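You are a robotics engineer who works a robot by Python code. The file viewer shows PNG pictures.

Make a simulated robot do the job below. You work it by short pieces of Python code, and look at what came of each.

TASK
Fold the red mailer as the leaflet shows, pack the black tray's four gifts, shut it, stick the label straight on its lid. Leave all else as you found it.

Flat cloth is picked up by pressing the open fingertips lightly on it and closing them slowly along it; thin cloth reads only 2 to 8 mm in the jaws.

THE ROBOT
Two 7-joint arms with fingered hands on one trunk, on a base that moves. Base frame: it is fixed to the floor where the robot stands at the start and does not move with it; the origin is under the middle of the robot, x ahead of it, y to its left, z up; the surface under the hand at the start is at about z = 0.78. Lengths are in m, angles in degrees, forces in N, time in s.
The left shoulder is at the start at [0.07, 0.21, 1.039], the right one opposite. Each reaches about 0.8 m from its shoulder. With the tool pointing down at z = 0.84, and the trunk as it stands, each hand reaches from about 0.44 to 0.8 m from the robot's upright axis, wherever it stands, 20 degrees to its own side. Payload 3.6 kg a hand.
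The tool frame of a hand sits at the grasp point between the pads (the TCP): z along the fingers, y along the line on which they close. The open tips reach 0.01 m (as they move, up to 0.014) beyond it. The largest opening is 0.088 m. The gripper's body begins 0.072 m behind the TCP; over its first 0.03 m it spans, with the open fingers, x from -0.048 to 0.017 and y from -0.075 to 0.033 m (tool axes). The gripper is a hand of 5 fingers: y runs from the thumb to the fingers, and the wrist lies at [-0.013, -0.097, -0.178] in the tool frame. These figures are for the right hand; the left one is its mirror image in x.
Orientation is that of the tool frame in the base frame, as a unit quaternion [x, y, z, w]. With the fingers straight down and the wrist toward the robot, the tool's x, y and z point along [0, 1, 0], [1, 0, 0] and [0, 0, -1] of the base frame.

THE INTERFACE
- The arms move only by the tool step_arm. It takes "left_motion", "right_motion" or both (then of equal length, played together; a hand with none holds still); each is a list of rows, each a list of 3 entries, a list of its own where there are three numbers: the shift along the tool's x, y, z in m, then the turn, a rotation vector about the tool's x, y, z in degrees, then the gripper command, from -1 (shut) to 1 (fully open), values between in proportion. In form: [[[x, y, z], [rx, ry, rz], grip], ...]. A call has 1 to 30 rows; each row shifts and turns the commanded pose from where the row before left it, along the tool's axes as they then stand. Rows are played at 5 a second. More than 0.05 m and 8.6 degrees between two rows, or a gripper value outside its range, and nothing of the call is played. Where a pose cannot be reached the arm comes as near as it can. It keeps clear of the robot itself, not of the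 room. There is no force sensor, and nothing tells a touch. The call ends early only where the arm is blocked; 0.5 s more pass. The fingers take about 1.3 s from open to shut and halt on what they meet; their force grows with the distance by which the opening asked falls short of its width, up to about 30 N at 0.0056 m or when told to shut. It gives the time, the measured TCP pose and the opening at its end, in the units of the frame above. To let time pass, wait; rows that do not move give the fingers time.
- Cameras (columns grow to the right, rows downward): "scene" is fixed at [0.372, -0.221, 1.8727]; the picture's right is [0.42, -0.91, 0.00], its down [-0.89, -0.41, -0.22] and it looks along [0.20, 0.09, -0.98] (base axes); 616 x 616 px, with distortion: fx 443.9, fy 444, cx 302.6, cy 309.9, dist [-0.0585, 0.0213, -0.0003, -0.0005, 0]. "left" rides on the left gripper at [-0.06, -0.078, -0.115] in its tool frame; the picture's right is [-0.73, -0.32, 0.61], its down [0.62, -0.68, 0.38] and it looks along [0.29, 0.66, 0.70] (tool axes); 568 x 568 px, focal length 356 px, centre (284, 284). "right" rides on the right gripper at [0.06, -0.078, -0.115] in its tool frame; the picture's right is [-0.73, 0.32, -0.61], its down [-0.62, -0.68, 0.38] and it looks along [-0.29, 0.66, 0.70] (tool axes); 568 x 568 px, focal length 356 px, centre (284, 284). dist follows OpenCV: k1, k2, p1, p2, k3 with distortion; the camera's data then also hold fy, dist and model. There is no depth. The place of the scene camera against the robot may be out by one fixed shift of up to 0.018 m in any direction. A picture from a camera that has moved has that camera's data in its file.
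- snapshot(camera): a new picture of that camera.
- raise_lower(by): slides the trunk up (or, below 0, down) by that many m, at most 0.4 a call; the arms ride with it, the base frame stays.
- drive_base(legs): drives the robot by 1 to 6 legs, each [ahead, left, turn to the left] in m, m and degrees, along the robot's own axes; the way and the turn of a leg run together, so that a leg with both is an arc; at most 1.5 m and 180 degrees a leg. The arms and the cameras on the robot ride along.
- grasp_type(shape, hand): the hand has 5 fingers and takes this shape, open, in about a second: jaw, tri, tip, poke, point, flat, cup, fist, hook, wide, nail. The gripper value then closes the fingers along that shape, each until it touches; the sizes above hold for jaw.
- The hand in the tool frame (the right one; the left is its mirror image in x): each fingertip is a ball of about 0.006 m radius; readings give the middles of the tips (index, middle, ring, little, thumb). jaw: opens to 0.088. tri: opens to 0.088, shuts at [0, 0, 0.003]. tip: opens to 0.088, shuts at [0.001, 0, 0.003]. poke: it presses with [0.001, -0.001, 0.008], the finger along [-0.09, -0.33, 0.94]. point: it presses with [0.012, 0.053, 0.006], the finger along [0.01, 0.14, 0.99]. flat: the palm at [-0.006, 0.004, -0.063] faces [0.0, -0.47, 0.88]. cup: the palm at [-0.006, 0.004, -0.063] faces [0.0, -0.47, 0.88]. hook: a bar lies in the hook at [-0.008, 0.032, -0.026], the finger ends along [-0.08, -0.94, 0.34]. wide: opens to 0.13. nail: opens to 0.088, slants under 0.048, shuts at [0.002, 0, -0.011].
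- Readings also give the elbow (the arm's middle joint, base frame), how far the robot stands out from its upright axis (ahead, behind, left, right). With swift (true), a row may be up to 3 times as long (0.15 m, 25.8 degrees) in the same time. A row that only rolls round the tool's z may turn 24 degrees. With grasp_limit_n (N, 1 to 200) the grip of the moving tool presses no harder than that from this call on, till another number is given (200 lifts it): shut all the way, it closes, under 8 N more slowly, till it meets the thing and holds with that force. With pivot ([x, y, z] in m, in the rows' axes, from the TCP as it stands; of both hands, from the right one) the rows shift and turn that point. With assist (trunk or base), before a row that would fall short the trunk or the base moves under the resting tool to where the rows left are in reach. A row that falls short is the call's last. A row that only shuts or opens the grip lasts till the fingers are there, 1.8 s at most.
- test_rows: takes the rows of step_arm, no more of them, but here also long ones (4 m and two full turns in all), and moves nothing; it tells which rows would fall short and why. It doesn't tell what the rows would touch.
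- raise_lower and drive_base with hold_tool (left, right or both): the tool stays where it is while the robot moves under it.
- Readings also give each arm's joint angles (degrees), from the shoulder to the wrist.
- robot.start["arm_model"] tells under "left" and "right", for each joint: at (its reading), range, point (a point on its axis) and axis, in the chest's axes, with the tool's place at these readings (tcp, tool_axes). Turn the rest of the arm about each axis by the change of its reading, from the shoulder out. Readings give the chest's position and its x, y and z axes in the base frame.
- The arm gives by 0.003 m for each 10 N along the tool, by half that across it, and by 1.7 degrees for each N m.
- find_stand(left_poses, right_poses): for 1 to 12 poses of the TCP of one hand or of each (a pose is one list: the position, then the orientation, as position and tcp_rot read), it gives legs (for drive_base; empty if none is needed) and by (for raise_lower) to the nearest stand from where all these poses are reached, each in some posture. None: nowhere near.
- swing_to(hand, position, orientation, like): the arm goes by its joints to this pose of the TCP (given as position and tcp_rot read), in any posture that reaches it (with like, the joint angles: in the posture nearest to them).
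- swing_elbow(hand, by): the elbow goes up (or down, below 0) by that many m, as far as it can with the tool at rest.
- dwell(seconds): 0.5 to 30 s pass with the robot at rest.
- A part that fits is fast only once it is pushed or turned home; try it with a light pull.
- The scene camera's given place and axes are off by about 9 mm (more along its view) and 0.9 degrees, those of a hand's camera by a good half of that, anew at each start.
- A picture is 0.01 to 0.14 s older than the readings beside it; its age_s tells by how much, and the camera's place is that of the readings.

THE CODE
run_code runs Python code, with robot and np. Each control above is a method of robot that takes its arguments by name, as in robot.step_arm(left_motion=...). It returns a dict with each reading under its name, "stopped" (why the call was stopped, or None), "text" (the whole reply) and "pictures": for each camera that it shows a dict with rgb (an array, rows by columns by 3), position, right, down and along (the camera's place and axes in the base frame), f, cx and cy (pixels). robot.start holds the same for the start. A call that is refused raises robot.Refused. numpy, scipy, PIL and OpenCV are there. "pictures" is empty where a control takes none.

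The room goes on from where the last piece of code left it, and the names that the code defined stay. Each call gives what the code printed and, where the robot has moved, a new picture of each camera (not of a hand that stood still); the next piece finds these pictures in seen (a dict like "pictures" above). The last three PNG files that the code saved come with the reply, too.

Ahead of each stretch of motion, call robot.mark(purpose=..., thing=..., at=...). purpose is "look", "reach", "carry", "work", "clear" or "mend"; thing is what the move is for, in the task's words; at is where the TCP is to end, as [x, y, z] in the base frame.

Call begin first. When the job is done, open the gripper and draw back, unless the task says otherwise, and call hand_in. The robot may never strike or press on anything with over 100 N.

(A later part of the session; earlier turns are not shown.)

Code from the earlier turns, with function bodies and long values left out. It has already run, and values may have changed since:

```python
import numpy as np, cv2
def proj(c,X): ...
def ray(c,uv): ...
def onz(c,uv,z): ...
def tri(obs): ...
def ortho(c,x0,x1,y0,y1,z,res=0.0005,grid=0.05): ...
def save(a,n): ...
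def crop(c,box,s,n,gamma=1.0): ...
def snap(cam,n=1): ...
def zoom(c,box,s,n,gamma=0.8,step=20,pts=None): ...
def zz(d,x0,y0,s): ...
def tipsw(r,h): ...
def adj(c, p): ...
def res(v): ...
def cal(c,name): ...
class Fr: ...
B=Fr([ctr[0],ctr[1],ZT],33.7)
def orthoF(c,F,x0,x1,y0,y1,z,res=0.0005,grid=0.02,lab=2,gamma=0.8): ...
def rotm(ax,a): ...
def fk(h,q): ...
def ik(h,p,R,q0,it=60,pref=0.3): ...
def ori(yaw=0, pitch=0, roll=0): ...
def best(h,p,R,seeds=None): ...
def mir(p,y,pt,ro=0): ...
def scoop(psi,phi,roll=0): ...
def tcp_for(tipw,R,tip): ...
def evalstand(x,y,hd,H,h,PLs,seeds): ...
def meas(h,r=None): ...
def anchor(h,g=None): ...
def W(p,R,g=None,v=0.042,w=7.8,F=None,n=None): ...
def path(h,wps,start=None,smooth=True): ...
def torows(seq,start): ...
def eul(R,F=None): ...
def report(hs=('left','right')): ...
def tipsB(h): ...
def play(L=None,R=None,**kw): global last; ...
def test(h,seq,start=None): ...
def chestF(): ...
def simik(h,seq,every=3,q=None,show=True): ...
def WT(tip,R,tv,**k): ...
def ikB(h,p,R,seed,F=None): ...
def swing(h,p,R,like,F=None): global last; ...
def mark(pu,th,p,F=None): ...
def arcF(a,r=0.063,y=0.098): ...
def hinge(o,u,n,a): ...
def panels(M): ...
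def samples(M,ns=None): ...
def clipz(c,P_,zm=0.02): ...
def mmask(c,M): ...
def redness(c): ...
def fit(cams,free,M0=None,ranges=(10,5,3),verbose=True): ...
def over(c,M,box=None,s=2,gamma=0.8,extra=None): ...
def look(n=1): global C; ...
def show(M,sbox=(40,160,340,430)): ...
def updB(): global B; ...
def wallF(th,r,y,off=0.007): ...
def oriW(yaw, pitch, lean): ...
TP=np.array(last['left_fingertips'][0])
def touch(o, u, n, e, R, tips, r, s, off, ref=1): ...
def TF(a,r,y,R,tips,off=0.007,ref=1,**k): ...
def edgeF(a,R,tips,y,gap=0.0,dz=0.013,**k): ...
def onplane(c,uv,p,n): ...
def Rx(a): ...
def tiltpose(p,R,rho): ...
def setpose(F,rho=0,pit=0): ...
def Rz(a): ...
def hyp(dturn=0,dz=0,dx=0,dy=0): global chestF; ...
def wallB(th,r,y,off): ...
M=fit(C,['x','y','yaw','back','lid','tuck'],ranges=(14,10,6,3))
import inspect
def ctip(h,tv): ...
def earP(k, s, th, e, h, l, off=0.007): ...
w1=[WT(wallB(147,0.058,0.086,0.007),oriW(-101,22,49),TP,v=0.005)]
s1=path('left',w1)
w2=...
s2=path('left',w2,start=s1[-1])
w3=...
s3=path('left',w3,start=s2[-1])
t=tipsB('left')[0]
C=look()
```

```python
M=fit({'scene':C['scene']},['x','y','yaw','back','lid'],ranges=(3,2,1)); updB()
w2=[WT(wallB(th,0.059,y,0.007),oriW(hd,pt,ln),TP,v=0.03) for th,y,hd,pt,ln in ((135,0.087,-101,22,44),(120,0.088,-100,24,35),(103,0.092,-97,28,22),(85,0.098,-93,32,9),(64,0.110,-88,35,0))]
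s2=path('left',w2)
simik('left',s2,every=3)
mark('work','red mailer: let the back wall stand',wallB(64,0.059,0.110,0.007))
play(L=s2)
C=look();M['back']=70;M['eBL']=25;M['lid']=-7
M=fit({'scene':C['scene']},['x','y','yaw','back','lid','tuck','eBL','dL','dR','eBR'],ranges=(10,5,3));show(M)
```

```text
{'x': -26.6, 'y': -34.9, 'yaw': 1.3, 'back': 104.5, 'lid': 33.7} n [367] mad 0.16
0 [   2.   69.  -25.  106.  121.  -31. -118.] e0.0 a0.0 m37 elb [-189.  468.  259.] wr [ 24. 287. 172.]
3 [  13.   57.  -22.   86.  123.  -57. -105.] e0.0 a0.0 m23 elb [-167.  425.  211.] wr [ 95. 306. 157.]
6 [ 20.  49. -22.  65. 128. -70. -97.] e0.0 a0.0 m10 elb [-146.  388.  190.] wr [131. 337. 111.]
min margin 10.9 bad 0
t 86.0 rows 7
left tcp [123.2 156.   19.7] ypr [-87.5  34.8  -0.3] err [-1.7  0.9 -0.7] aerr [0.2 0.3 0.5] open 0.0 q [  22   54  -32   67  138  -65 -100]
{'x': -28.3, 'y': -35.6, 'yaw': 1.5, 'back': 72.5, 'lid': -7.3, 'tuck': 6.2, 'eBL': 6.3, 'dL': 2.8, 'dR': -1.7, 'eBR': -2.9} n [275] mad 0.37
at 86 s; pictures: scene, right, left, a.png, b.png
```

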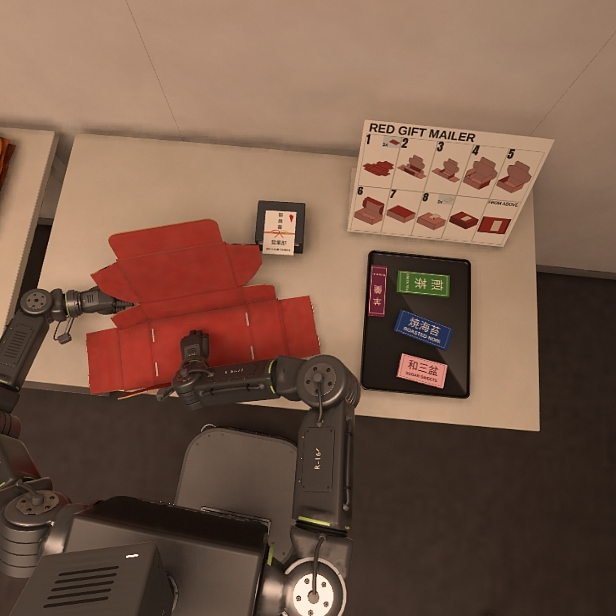

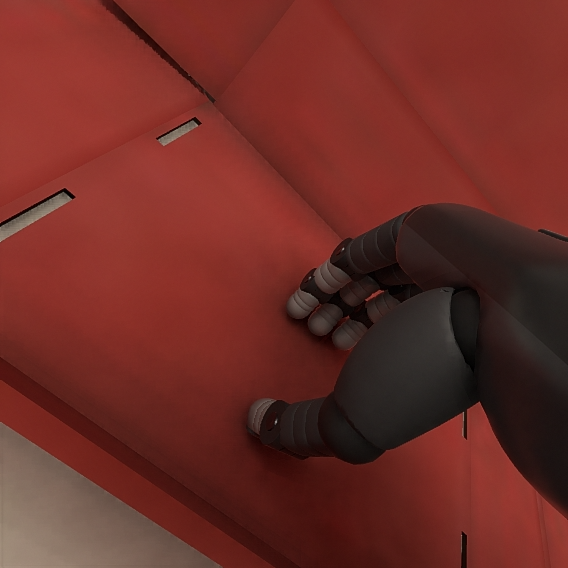

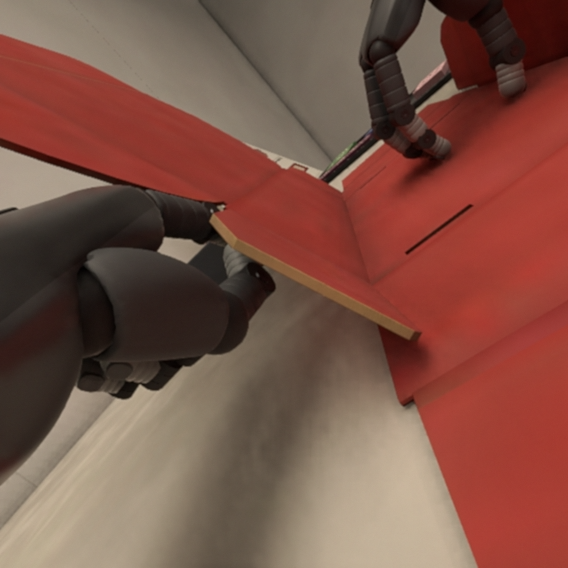

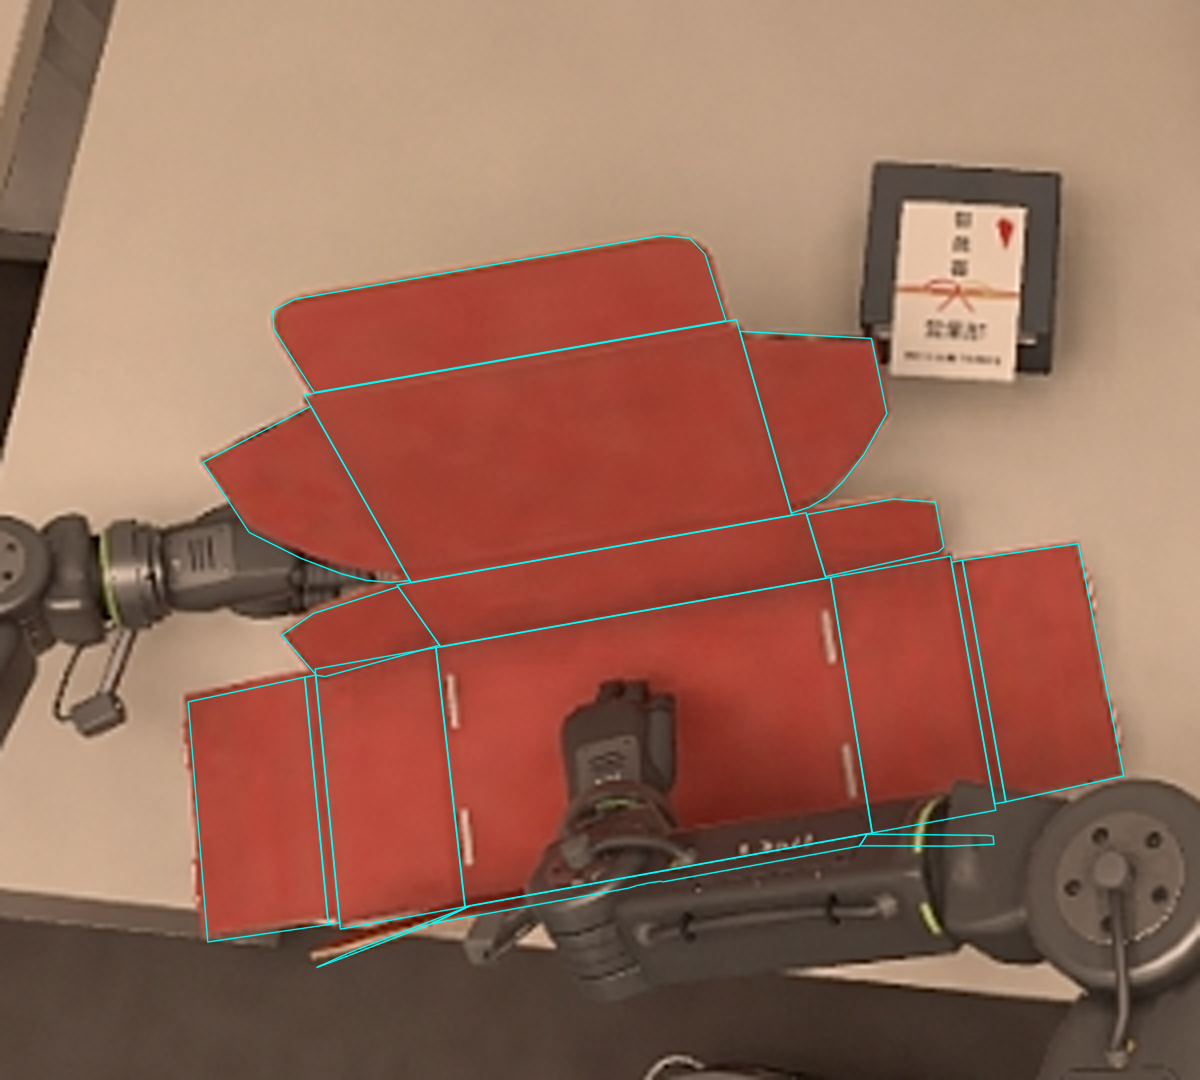

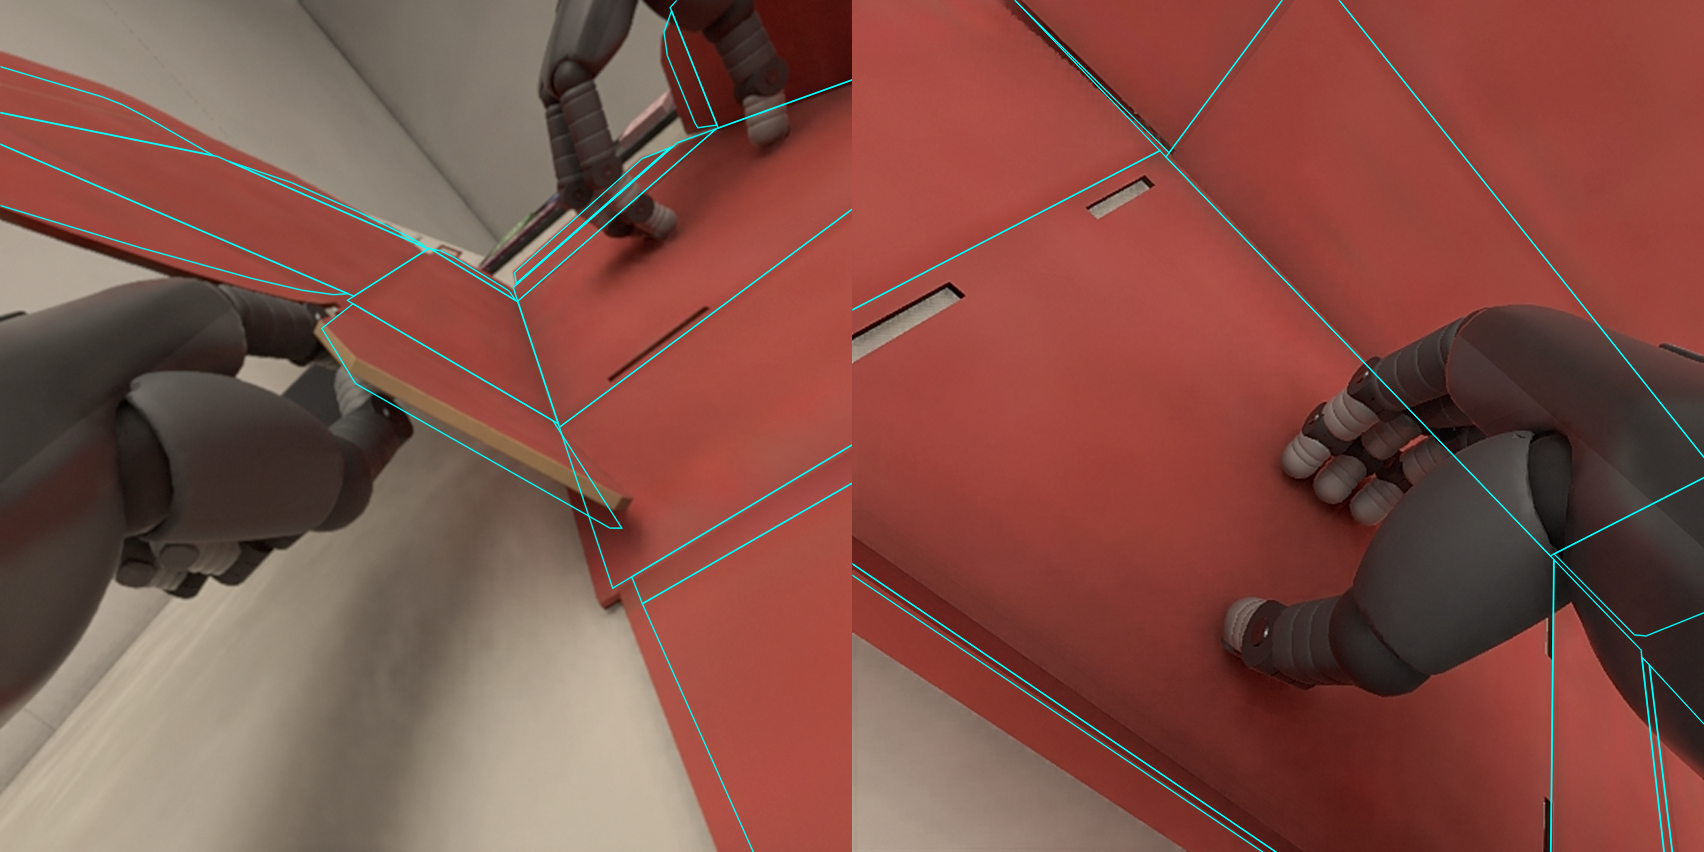

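```python
updB()
thb=72.5;thf=79
w3=[WT(earP(1,1,thb,8,0.042,0.05,0.011),oriW(-84,35,0),TP,v=0.04)]
w3+=[WT(earP(1,1,thb,e,0.034,0.062),oriW(hd,pt,0),TP,v=v) for e,hd,pt,v in ((25,-82,35,0.03),(55,-81,34,0.03),(85,-79,33,0.03),(115,-74,31,0.028),(135,-70,30,0.02),(145,-68,30,0.012))]
s3=path('left',w3)
s3=s3+[s3[-1]]
w4=[WT(earP(1,1,thb,e,0.034,l),oriW(hd,pt,0),TP,v=0.035) for e,l,hd,pt in ((120,0.062,-72,30),(95,0.064,-75,30),(68,0.068,-78,30))]
w4+=[WT(p,oriW(hd,30,0),TP,v=0.045) for p,hd in (((-0.03,0.20,0.04),-78),((-0.10,0.219,0.037),-74),((-0.120,0.200,0.035),-72))]
s4=path('left',w4,start=s3[-1])
w5=[WT(earP(-1,1,thf,e,0.032,0.062),oriW(hd,pt,0),TP,v=v) for e,hd,pt,v in ((-11,-72,30,0.03),(20,-75,30,0.03),(55,-80,30,0.03),(85,-86,30,0.03),(115,-93,30,0.028),(135,-97,30,0.02),(145,-99,30,0.012))]
s5=path('left',w5,start=s4[-1])
simik('left',s3+s4+s5,every=3)
print(len(s3),len(s4),len(s5))
r=test('left',s3+s4);print(r['text'][:300])
```

```text
0 [  17.   54.  -24.   63.  136.  -70. -102.] e0.0 a0.0 m11 elb [-153.  414.  203.] wr [120. 382. 102.]
3 [-14.  53.   2.  88. 128. -60. -94.] e0.0 a0.0 m20 elb [-240.  451.  191.] wr [ 34. 387. 112.]
6 [-16.  52.  -4. 106. 111. -36. -72.] e0.0 a0.0 m37 elb [-250.  451.  188.] wr [ -6. 302. 127.]
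9 [-19.  51.   2. 106. 113. -42. -75.] e0.0 a0.0 m38 elb [-261.  454.  187.] wr [ -6. 322. 130.]
12 [-33.  47.  20. 101. 120. -61. -89.] e0.0 a0.0 m20 elb [-312.  463.  191.] wr [-33. 408. 121.]
15 [-51.  24.  35. 117. 111. -66. -91.] e0.0 a0.0 m14 elb [-448.  417.  185.] wr [-164.  417.  114.]
18 [-37.  39.  24. 109. 113. -62. -86.] e0.0 a0.0 m18 elb [-354.  447.  176.] wr [-72. 392. 119.]
21 [-15.  49.   0. 102. 115. -63. -86.] e0.0 a0.0 m18 elb [-253.  444.  178.] wr [  6. 321. 123.]
23 [ -9.  51.  -8. 102. 116. -63. -87.] e0.0 a0.0 m18 elb [-234.  438.  178.] wr [ 11. 290. 119.]
min margin 11.2 bad 0
9 7 8
left every row is in reach
left fingertips at the last pose, as now bent (base frame): [[0.205, 0.146, 0.817], [0.156, 0.206, 0.83], [0.161, 0.218, 0.832], [0.165, 0.228, 0.836], [0.175, 0.163, 0.824]]
every row is in reach
left fingertips at the last pose, as now bent (base frame): [[0.205, 0.146, 0.817], [0.156, 0.206, 0.83], [0.161, 0.218, 0.832], [0.165, 0.228, 0.836], [0.175, 0.163, 0.824]]
at 86 s; pictures: scene
```

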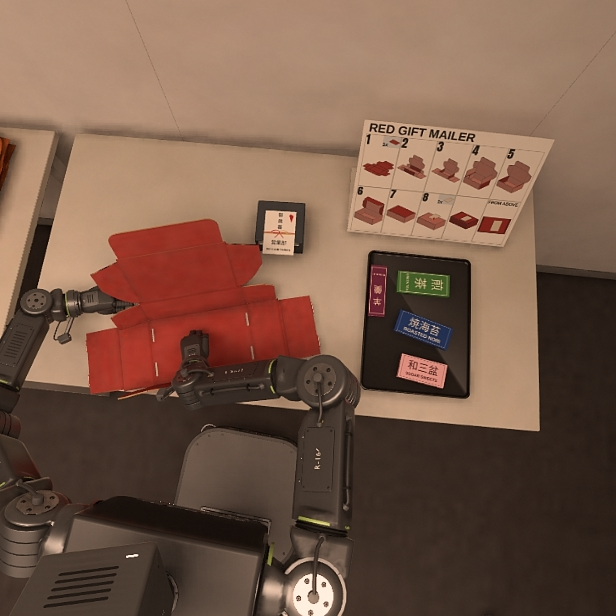

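```python
mark('work','red mailer: fold the back-left ear in',earP(1,1,thb,145,0.034,0.062))
play(L=s3)
print(tipsB('left')[0])
C=look();M['eBL']=142;show(M)
```

```text
t 88.2 rows 9
left tcp [ 42.4 124.6  18.7] ypr [-67.9  30.   -0.3] err [-4.2  0.  -0.6] aerr [-0.1  0.3  0.1] open 0.0806 q [-11  64 -19 108 125 -21 -78]
[49.4 78.9 44.1]
at 88 s; pictures: scene, left, a.png, b.png
```

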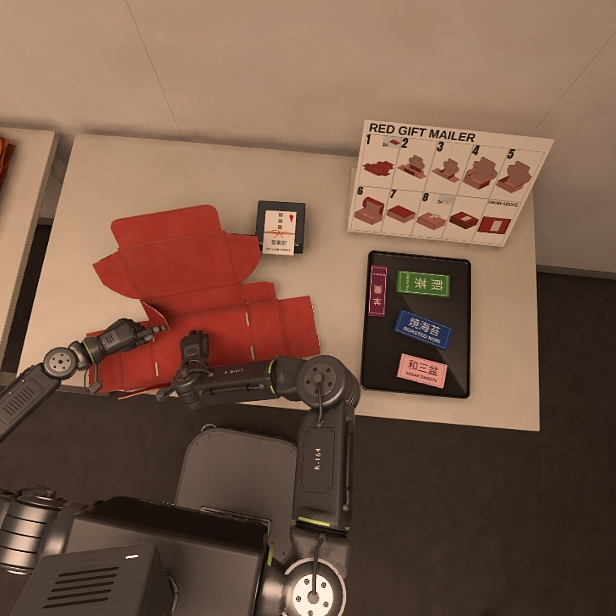

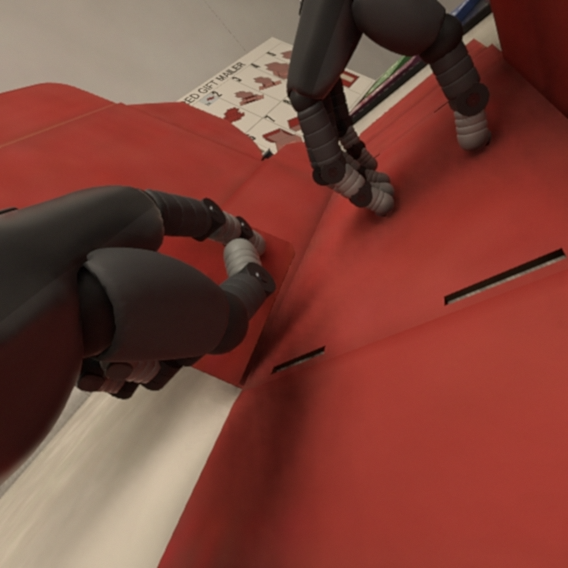

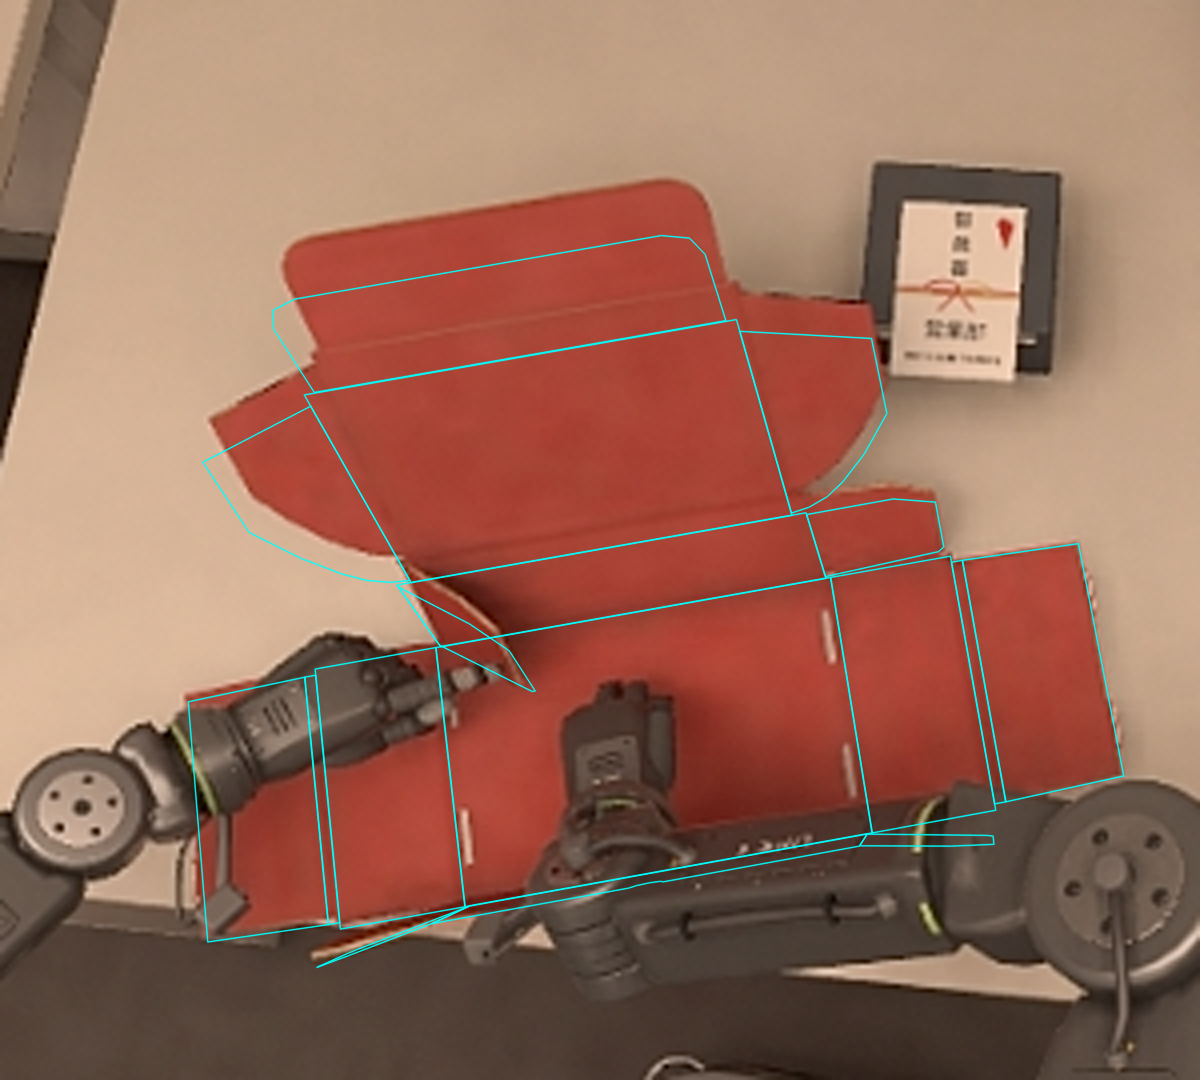

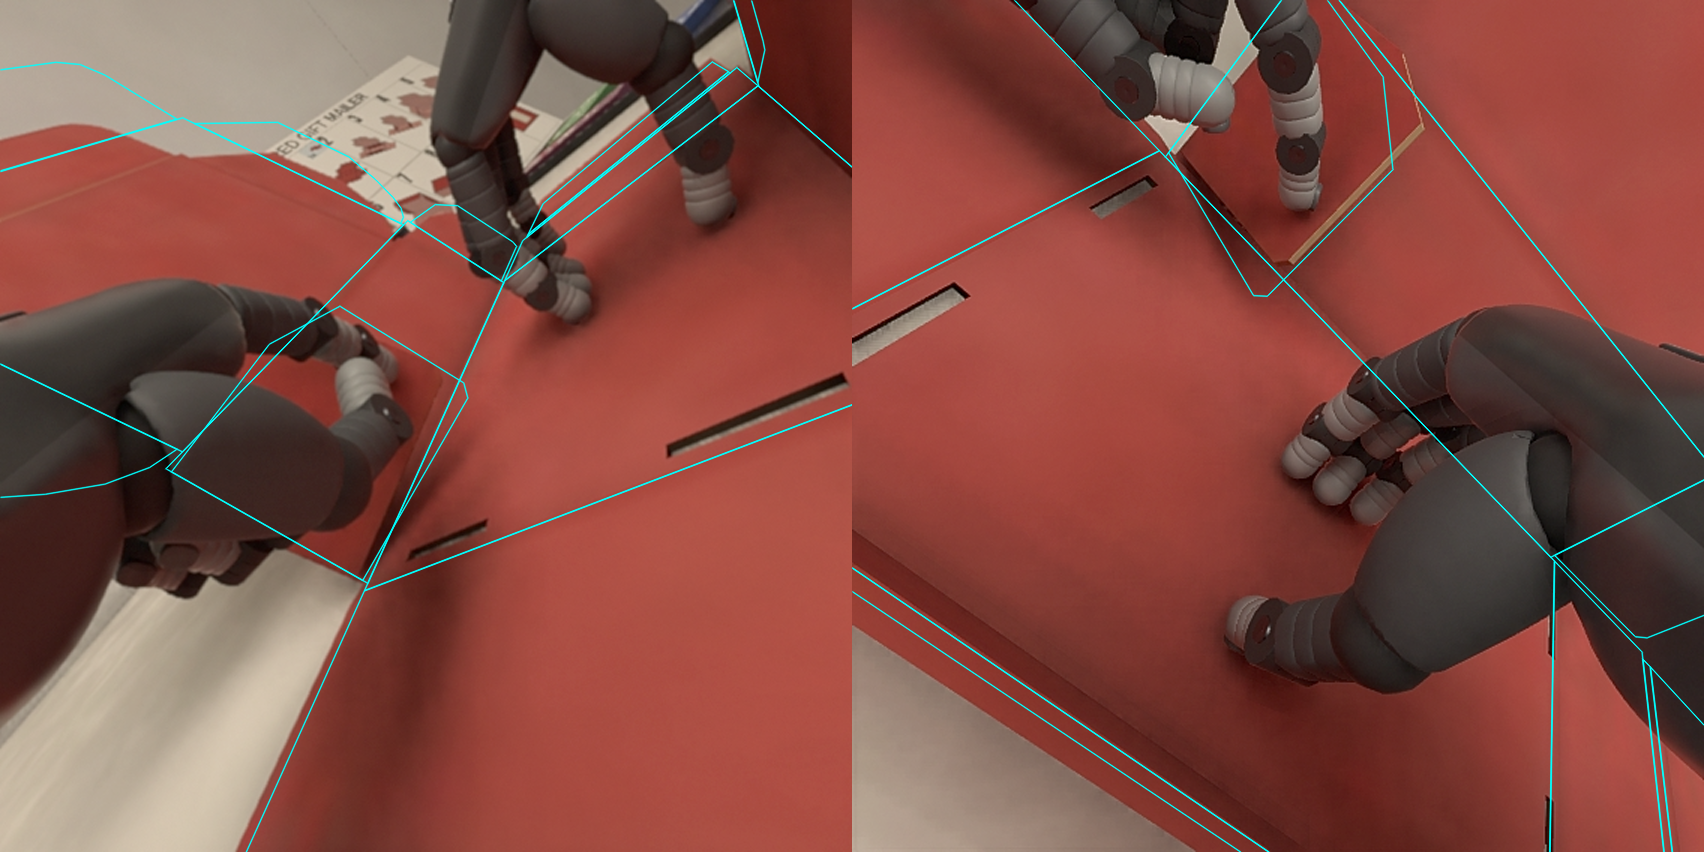

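```python
M['back']=66;M['eBL']=135
M=fit({'scene':C['scene']},['back','lid','tuck','dL','dR','eBR'],ranges=(10,5,3))
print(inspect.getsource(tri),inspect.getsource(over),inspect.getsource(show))
# ear corner in right cam (picture scaled 1.5, offset 852)
uv=np.array([[1424-852,127],[1289-852,263]])/1.5
for e in (125,130,135,140):
    M['eBL']=e;P=panels(M)['eBL'];print(e,(proj(C['right'],P[[3,2]])-uv).round(1).tolist())
```

```text
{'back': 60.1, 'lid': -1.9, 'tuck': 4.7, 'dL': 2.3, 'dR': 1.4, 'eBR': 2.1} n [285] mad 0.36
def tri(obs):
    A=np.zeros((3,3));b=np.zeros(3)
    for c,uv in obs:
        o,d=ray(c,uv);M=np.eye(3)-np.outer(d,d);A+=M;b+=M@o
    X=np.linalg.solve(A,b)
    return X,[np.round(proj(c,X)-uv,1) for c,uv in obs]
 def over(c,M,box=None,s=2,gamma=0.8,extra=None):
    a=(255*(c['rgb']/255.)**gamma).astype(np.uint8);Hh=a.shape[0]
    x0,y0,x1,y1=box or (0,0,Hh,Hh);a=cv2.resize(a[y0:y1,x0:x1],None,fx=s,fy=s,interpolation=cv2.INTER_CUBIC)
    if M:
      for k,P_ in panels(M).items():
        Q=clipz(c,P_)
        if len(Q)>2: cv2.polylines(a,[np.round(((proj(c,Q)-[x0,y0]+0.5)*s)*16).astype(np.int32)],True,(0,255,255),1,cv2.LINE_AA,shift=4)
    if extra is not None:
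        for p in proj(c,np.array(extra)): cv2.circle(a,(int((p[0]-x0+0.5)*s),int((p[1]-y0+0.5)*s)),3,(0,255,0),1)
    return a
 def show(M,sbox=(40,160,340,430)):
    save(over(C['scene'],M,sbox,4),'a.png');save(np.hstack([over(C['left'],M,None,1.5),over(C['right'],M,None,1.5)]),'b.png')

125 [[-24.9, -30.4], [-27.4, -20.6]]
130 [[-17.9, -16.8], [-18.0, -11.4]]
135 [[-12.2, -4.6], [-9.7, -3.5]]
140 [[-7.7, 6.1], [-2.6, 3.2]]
at 88 s; pictures: none, as the robot has not moved
```

```python
mark('reach','red mailer: front-left ear',(-0.12,0.2,0.035))
play(L=s4)
C=look();M['back']=72;M['eBL']=72;M['lid']=-7
M=fit({'scene':C['scene']},['x','y','yaw','back','lid','tuck','dL','dR','eBR'],ranges=(10,5,3));show(M)
```

```text
t 90.4 rows 7
left tcp [-126.3  248.7    8.5] ypr [-71.6  30.    0. ] err [-3.4  0.   0. ] aerr [-0.  -0.   0.4] open 0.0806 q [-56  29  32 118 117 -59 -95]
{'x': -27.9, 'y': -35.1, 'yaw': 1.4, 'back': 60.5, 'lid': -2.2, 'tuck': -64.6, 'dL': 1.9, 'dR': 0.3, 'eBR': 1.7} n [282] mad 0.42
at 90 s; pictures: scene, left, a.png, b.png
```

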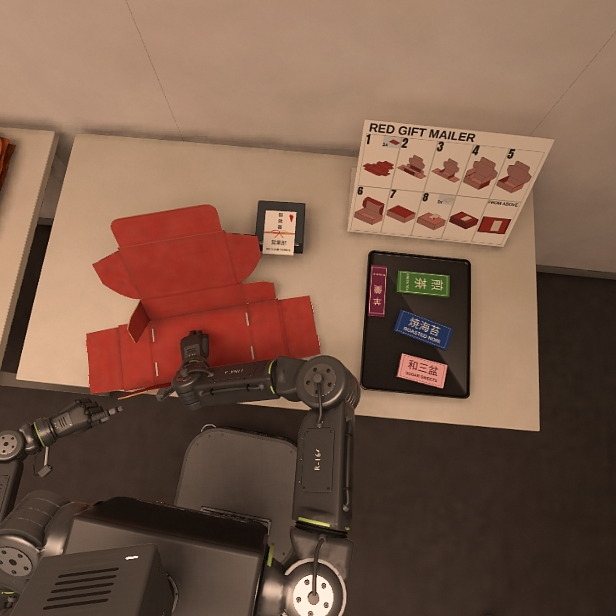

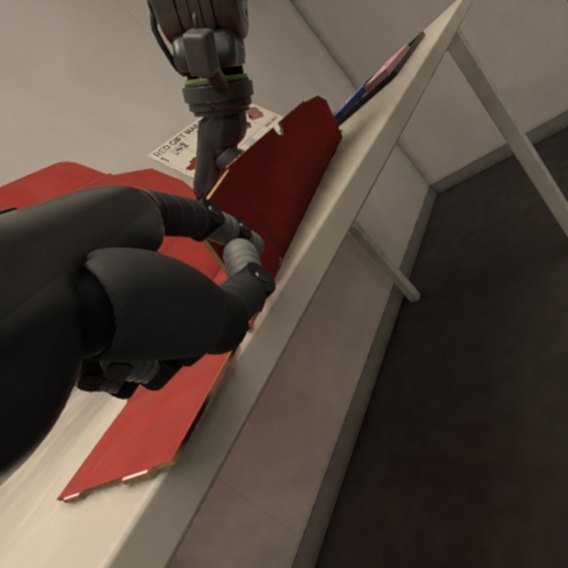

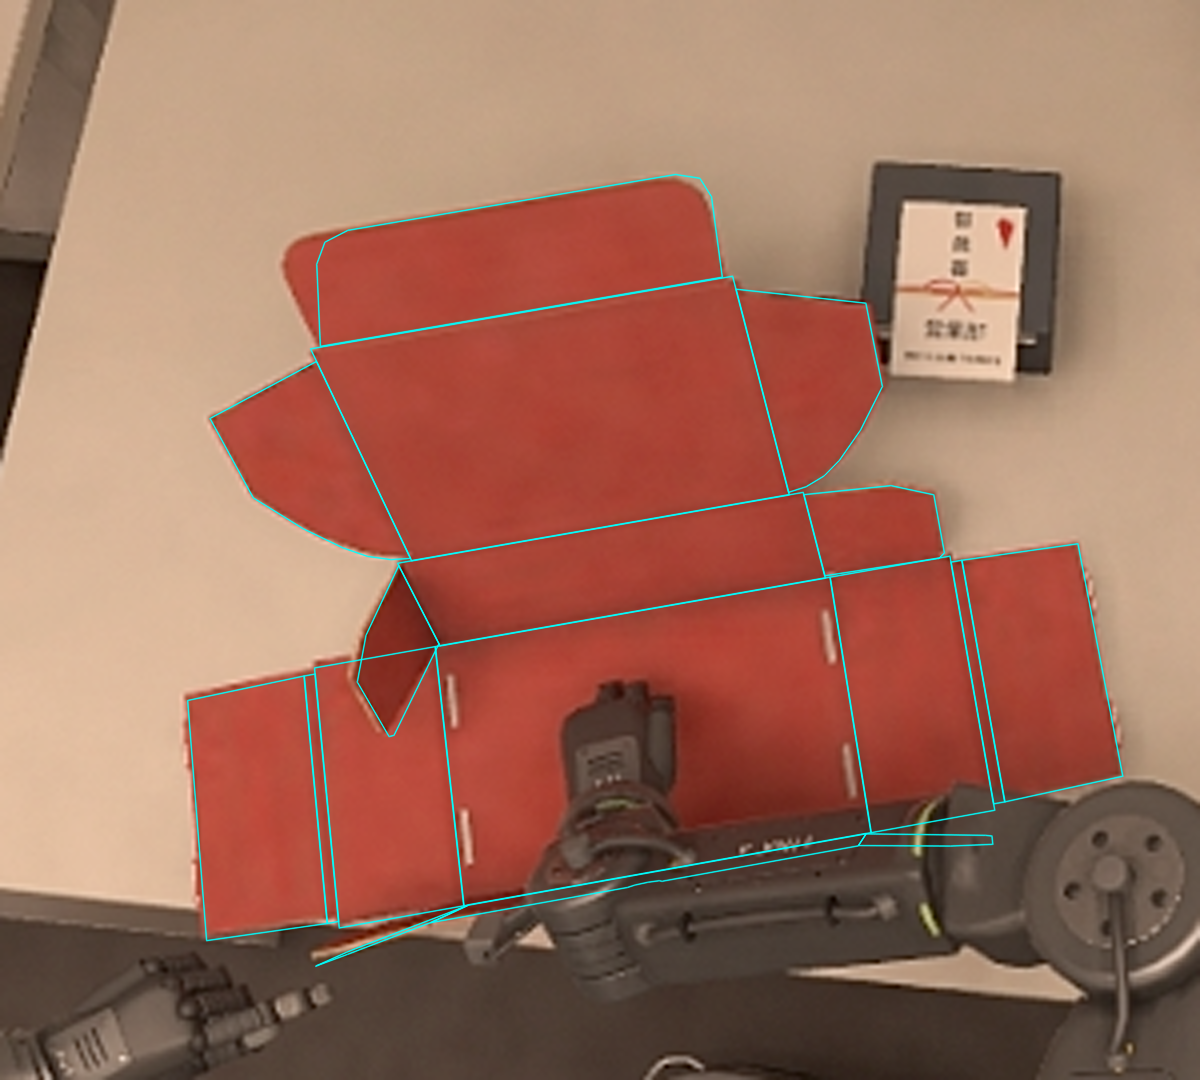

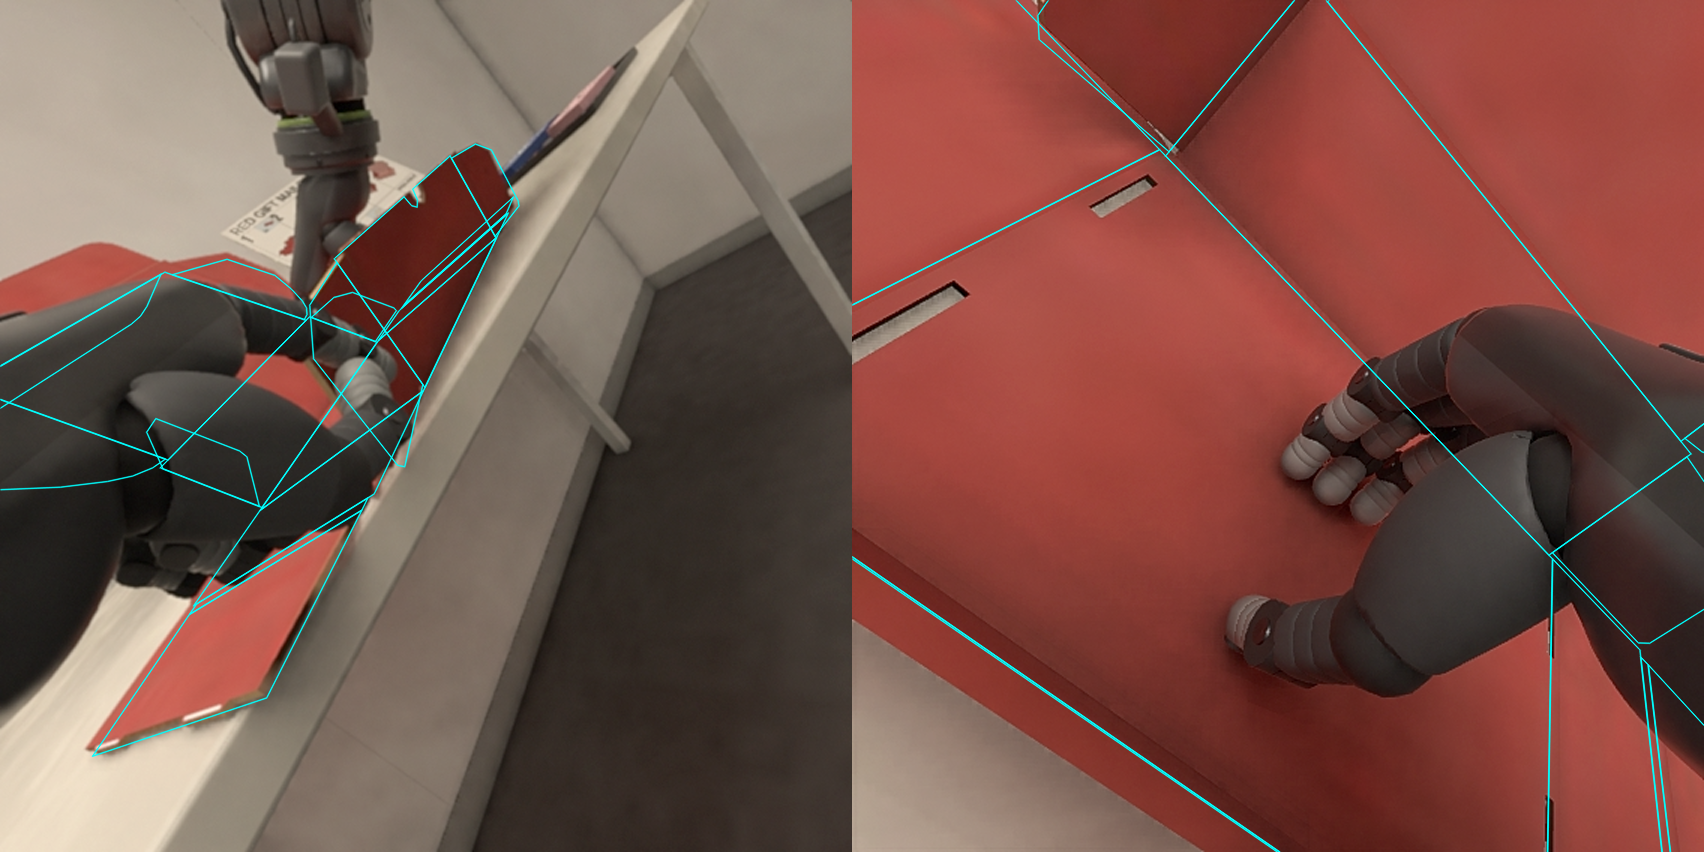

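```python
M['tuck']=5;updB()
w5=[WT(earP(-1,1,thf,e,h,0.062),oriW(hd,pt,0),TP,v=v) for e,h,hd,pt,v in ((-11,0.032,-72,30,0.03),(20,0.03,-75,29,0.03),(55,0.026,-80,27,0.03),(85,0.021,-86,25,0.03),(115,0.016,-93,23,0.028),(135,0.014,-97,22,0.02),(146,0.014,-99,22,0.012))]
s5=path('left',w5);s5+=[s5[-1]]
simik('left',s5,every=3)
mark('work','red mailer: fold the front-left ear in',earP(-1,1,thf,146,0.014,0.062))
play(L=s5)
print(tipsB('left')[0])
C=look();M['eFL']=142;show(M)
```

```text
0 [-51.  33.  27. 116. 115. -56. -92.] e0.0 a0.0 m15 elb [-418.  446.  200.] wr [-144.  398.  109.]
3 [-31.  49.  14. 106. 114. -57. -85.] e0.0 a0.0 m23 elb [-302.  465.  197.] wr [-35. 368. 128.]
6 [ -8.  54. -11. 103. 109. -59. -81.] e0.0 a0.0 m21 elb [-225.  445.  193.] wr [ 13. 287. 133.]
8 [ -6.  55. -15. 104. 110. -59. -81.] e0.0 a0.0 m22 elb [-219.  444.  194.] wr [ 12. 276. 131.]
min margin 15.3 bad 0
t 92.5 rows 9
left tcp [-26.3 123.    3.1] ypr [-98.8  22.   -0.2] err [-1.4 -0.3  0.3] aerr [0.  0.2 0.2] open 0.0806 q [ -9  49  -7 105 104 -64 -78]
[-44.8  76.5  22.6]
at 93 s; pictures: scene, left, a.png, b.png
```

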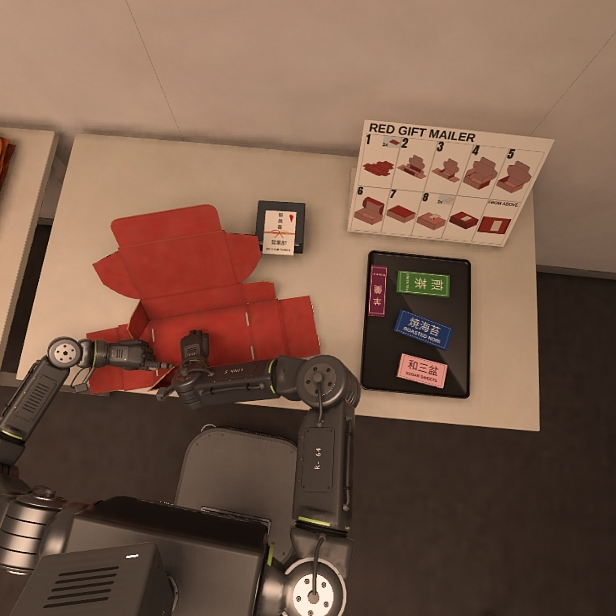

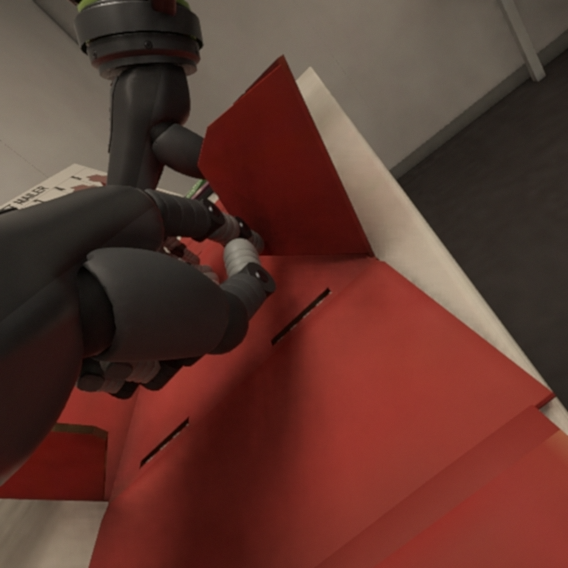

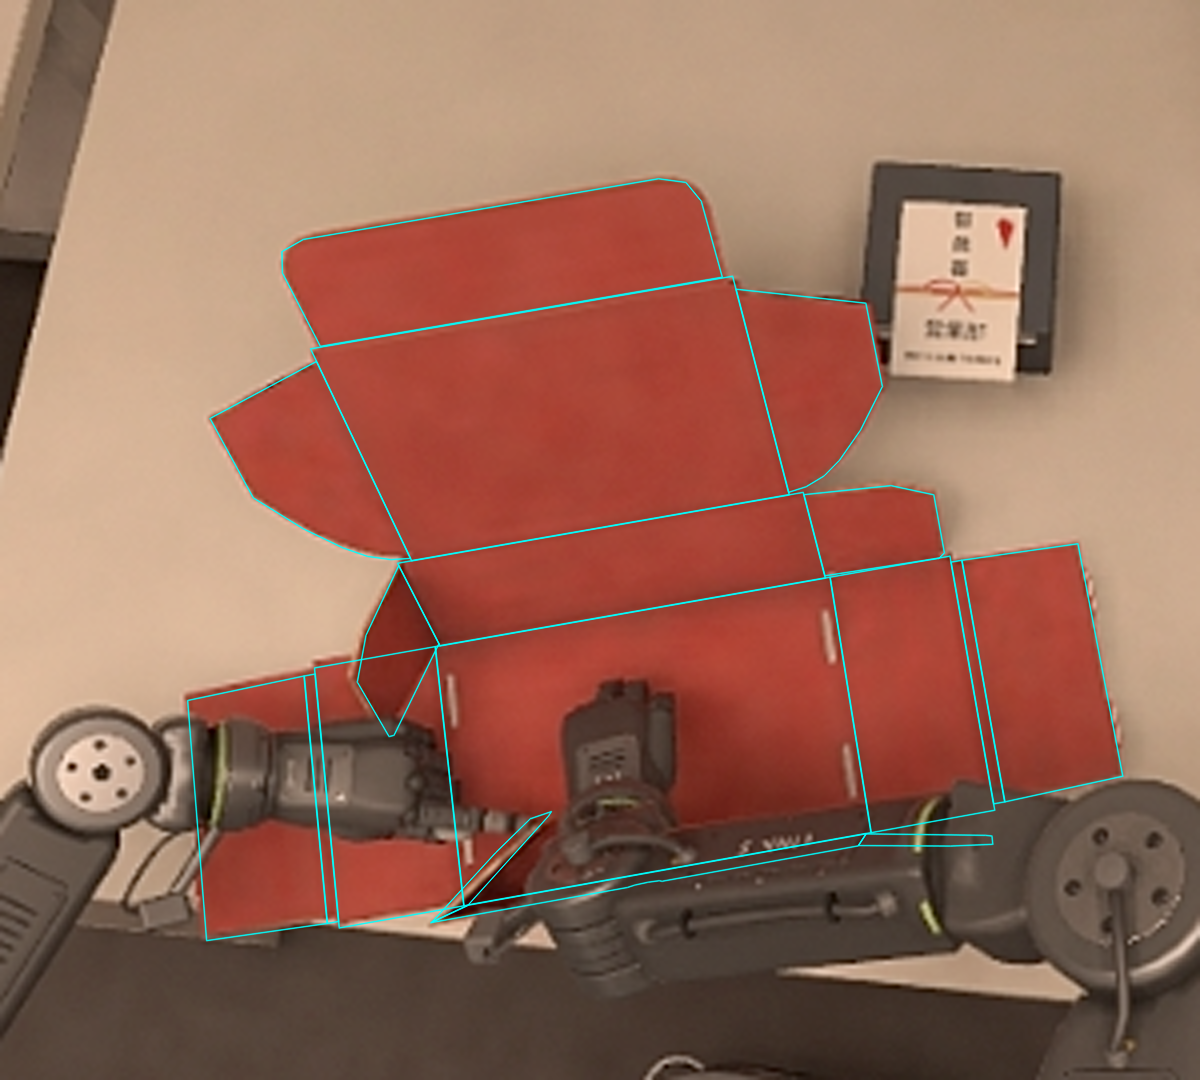

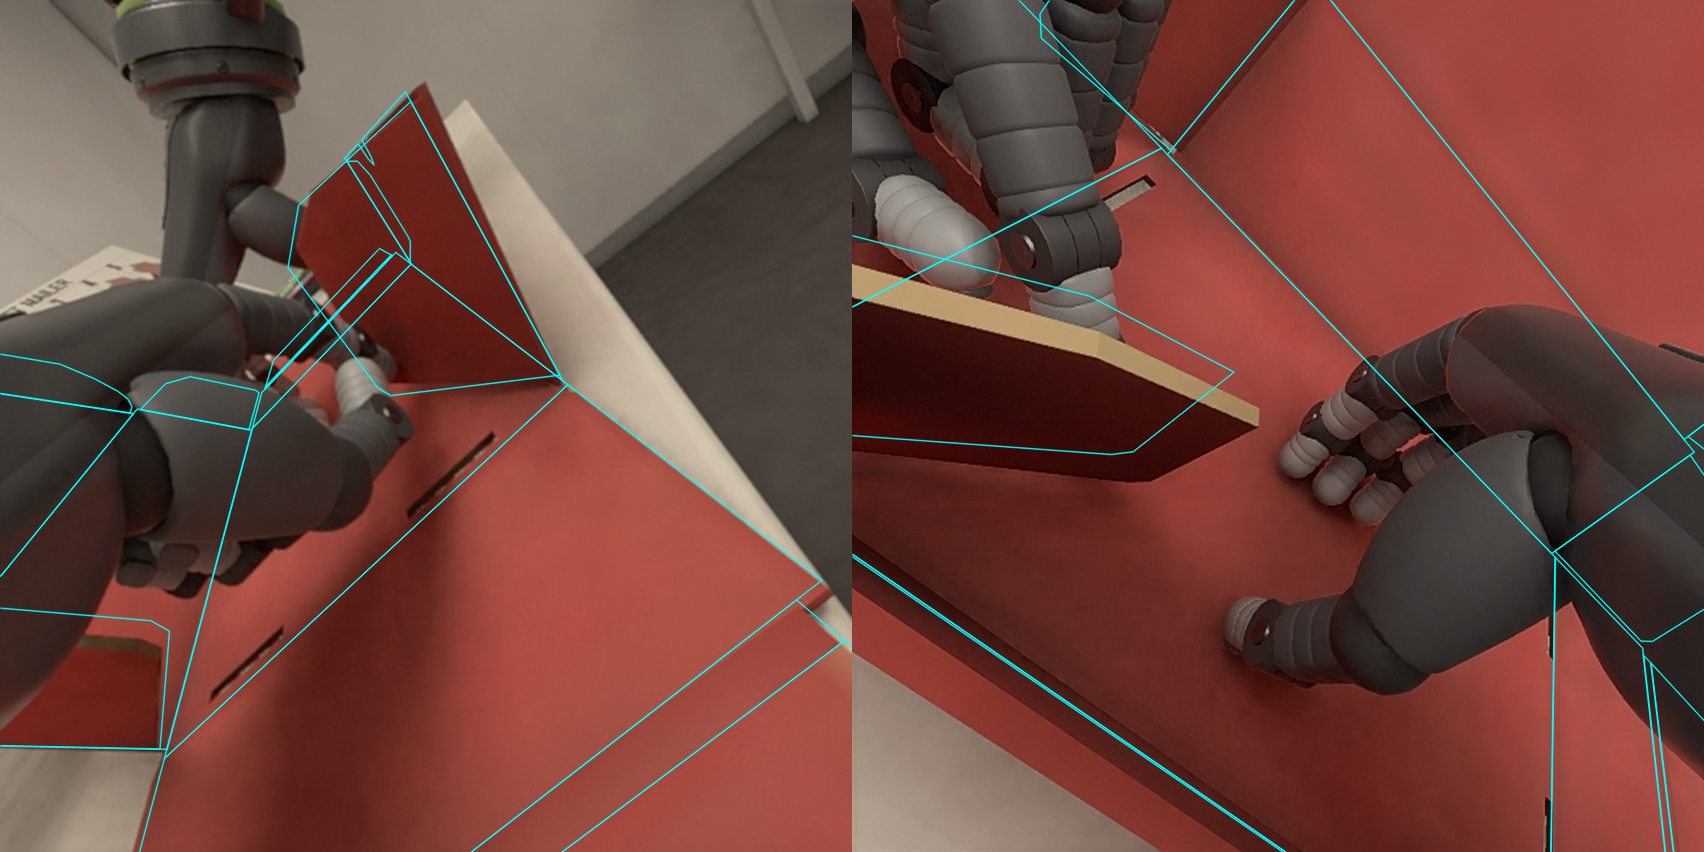

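```python
im=orthoF(C['scene'],B,-0.3,0.2,0.1,0.62,0.0,res=0.0006,grid=0.02,lab=2)
save(im,'a.png')
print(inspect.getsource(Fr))
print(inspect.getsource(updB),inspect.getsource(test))
```

```text
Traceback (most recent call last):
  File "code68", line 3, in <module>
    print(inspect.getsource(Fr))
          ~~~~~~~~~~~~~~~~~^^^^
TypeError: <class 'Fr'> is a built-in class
at 93 s; pictures: a.png
```

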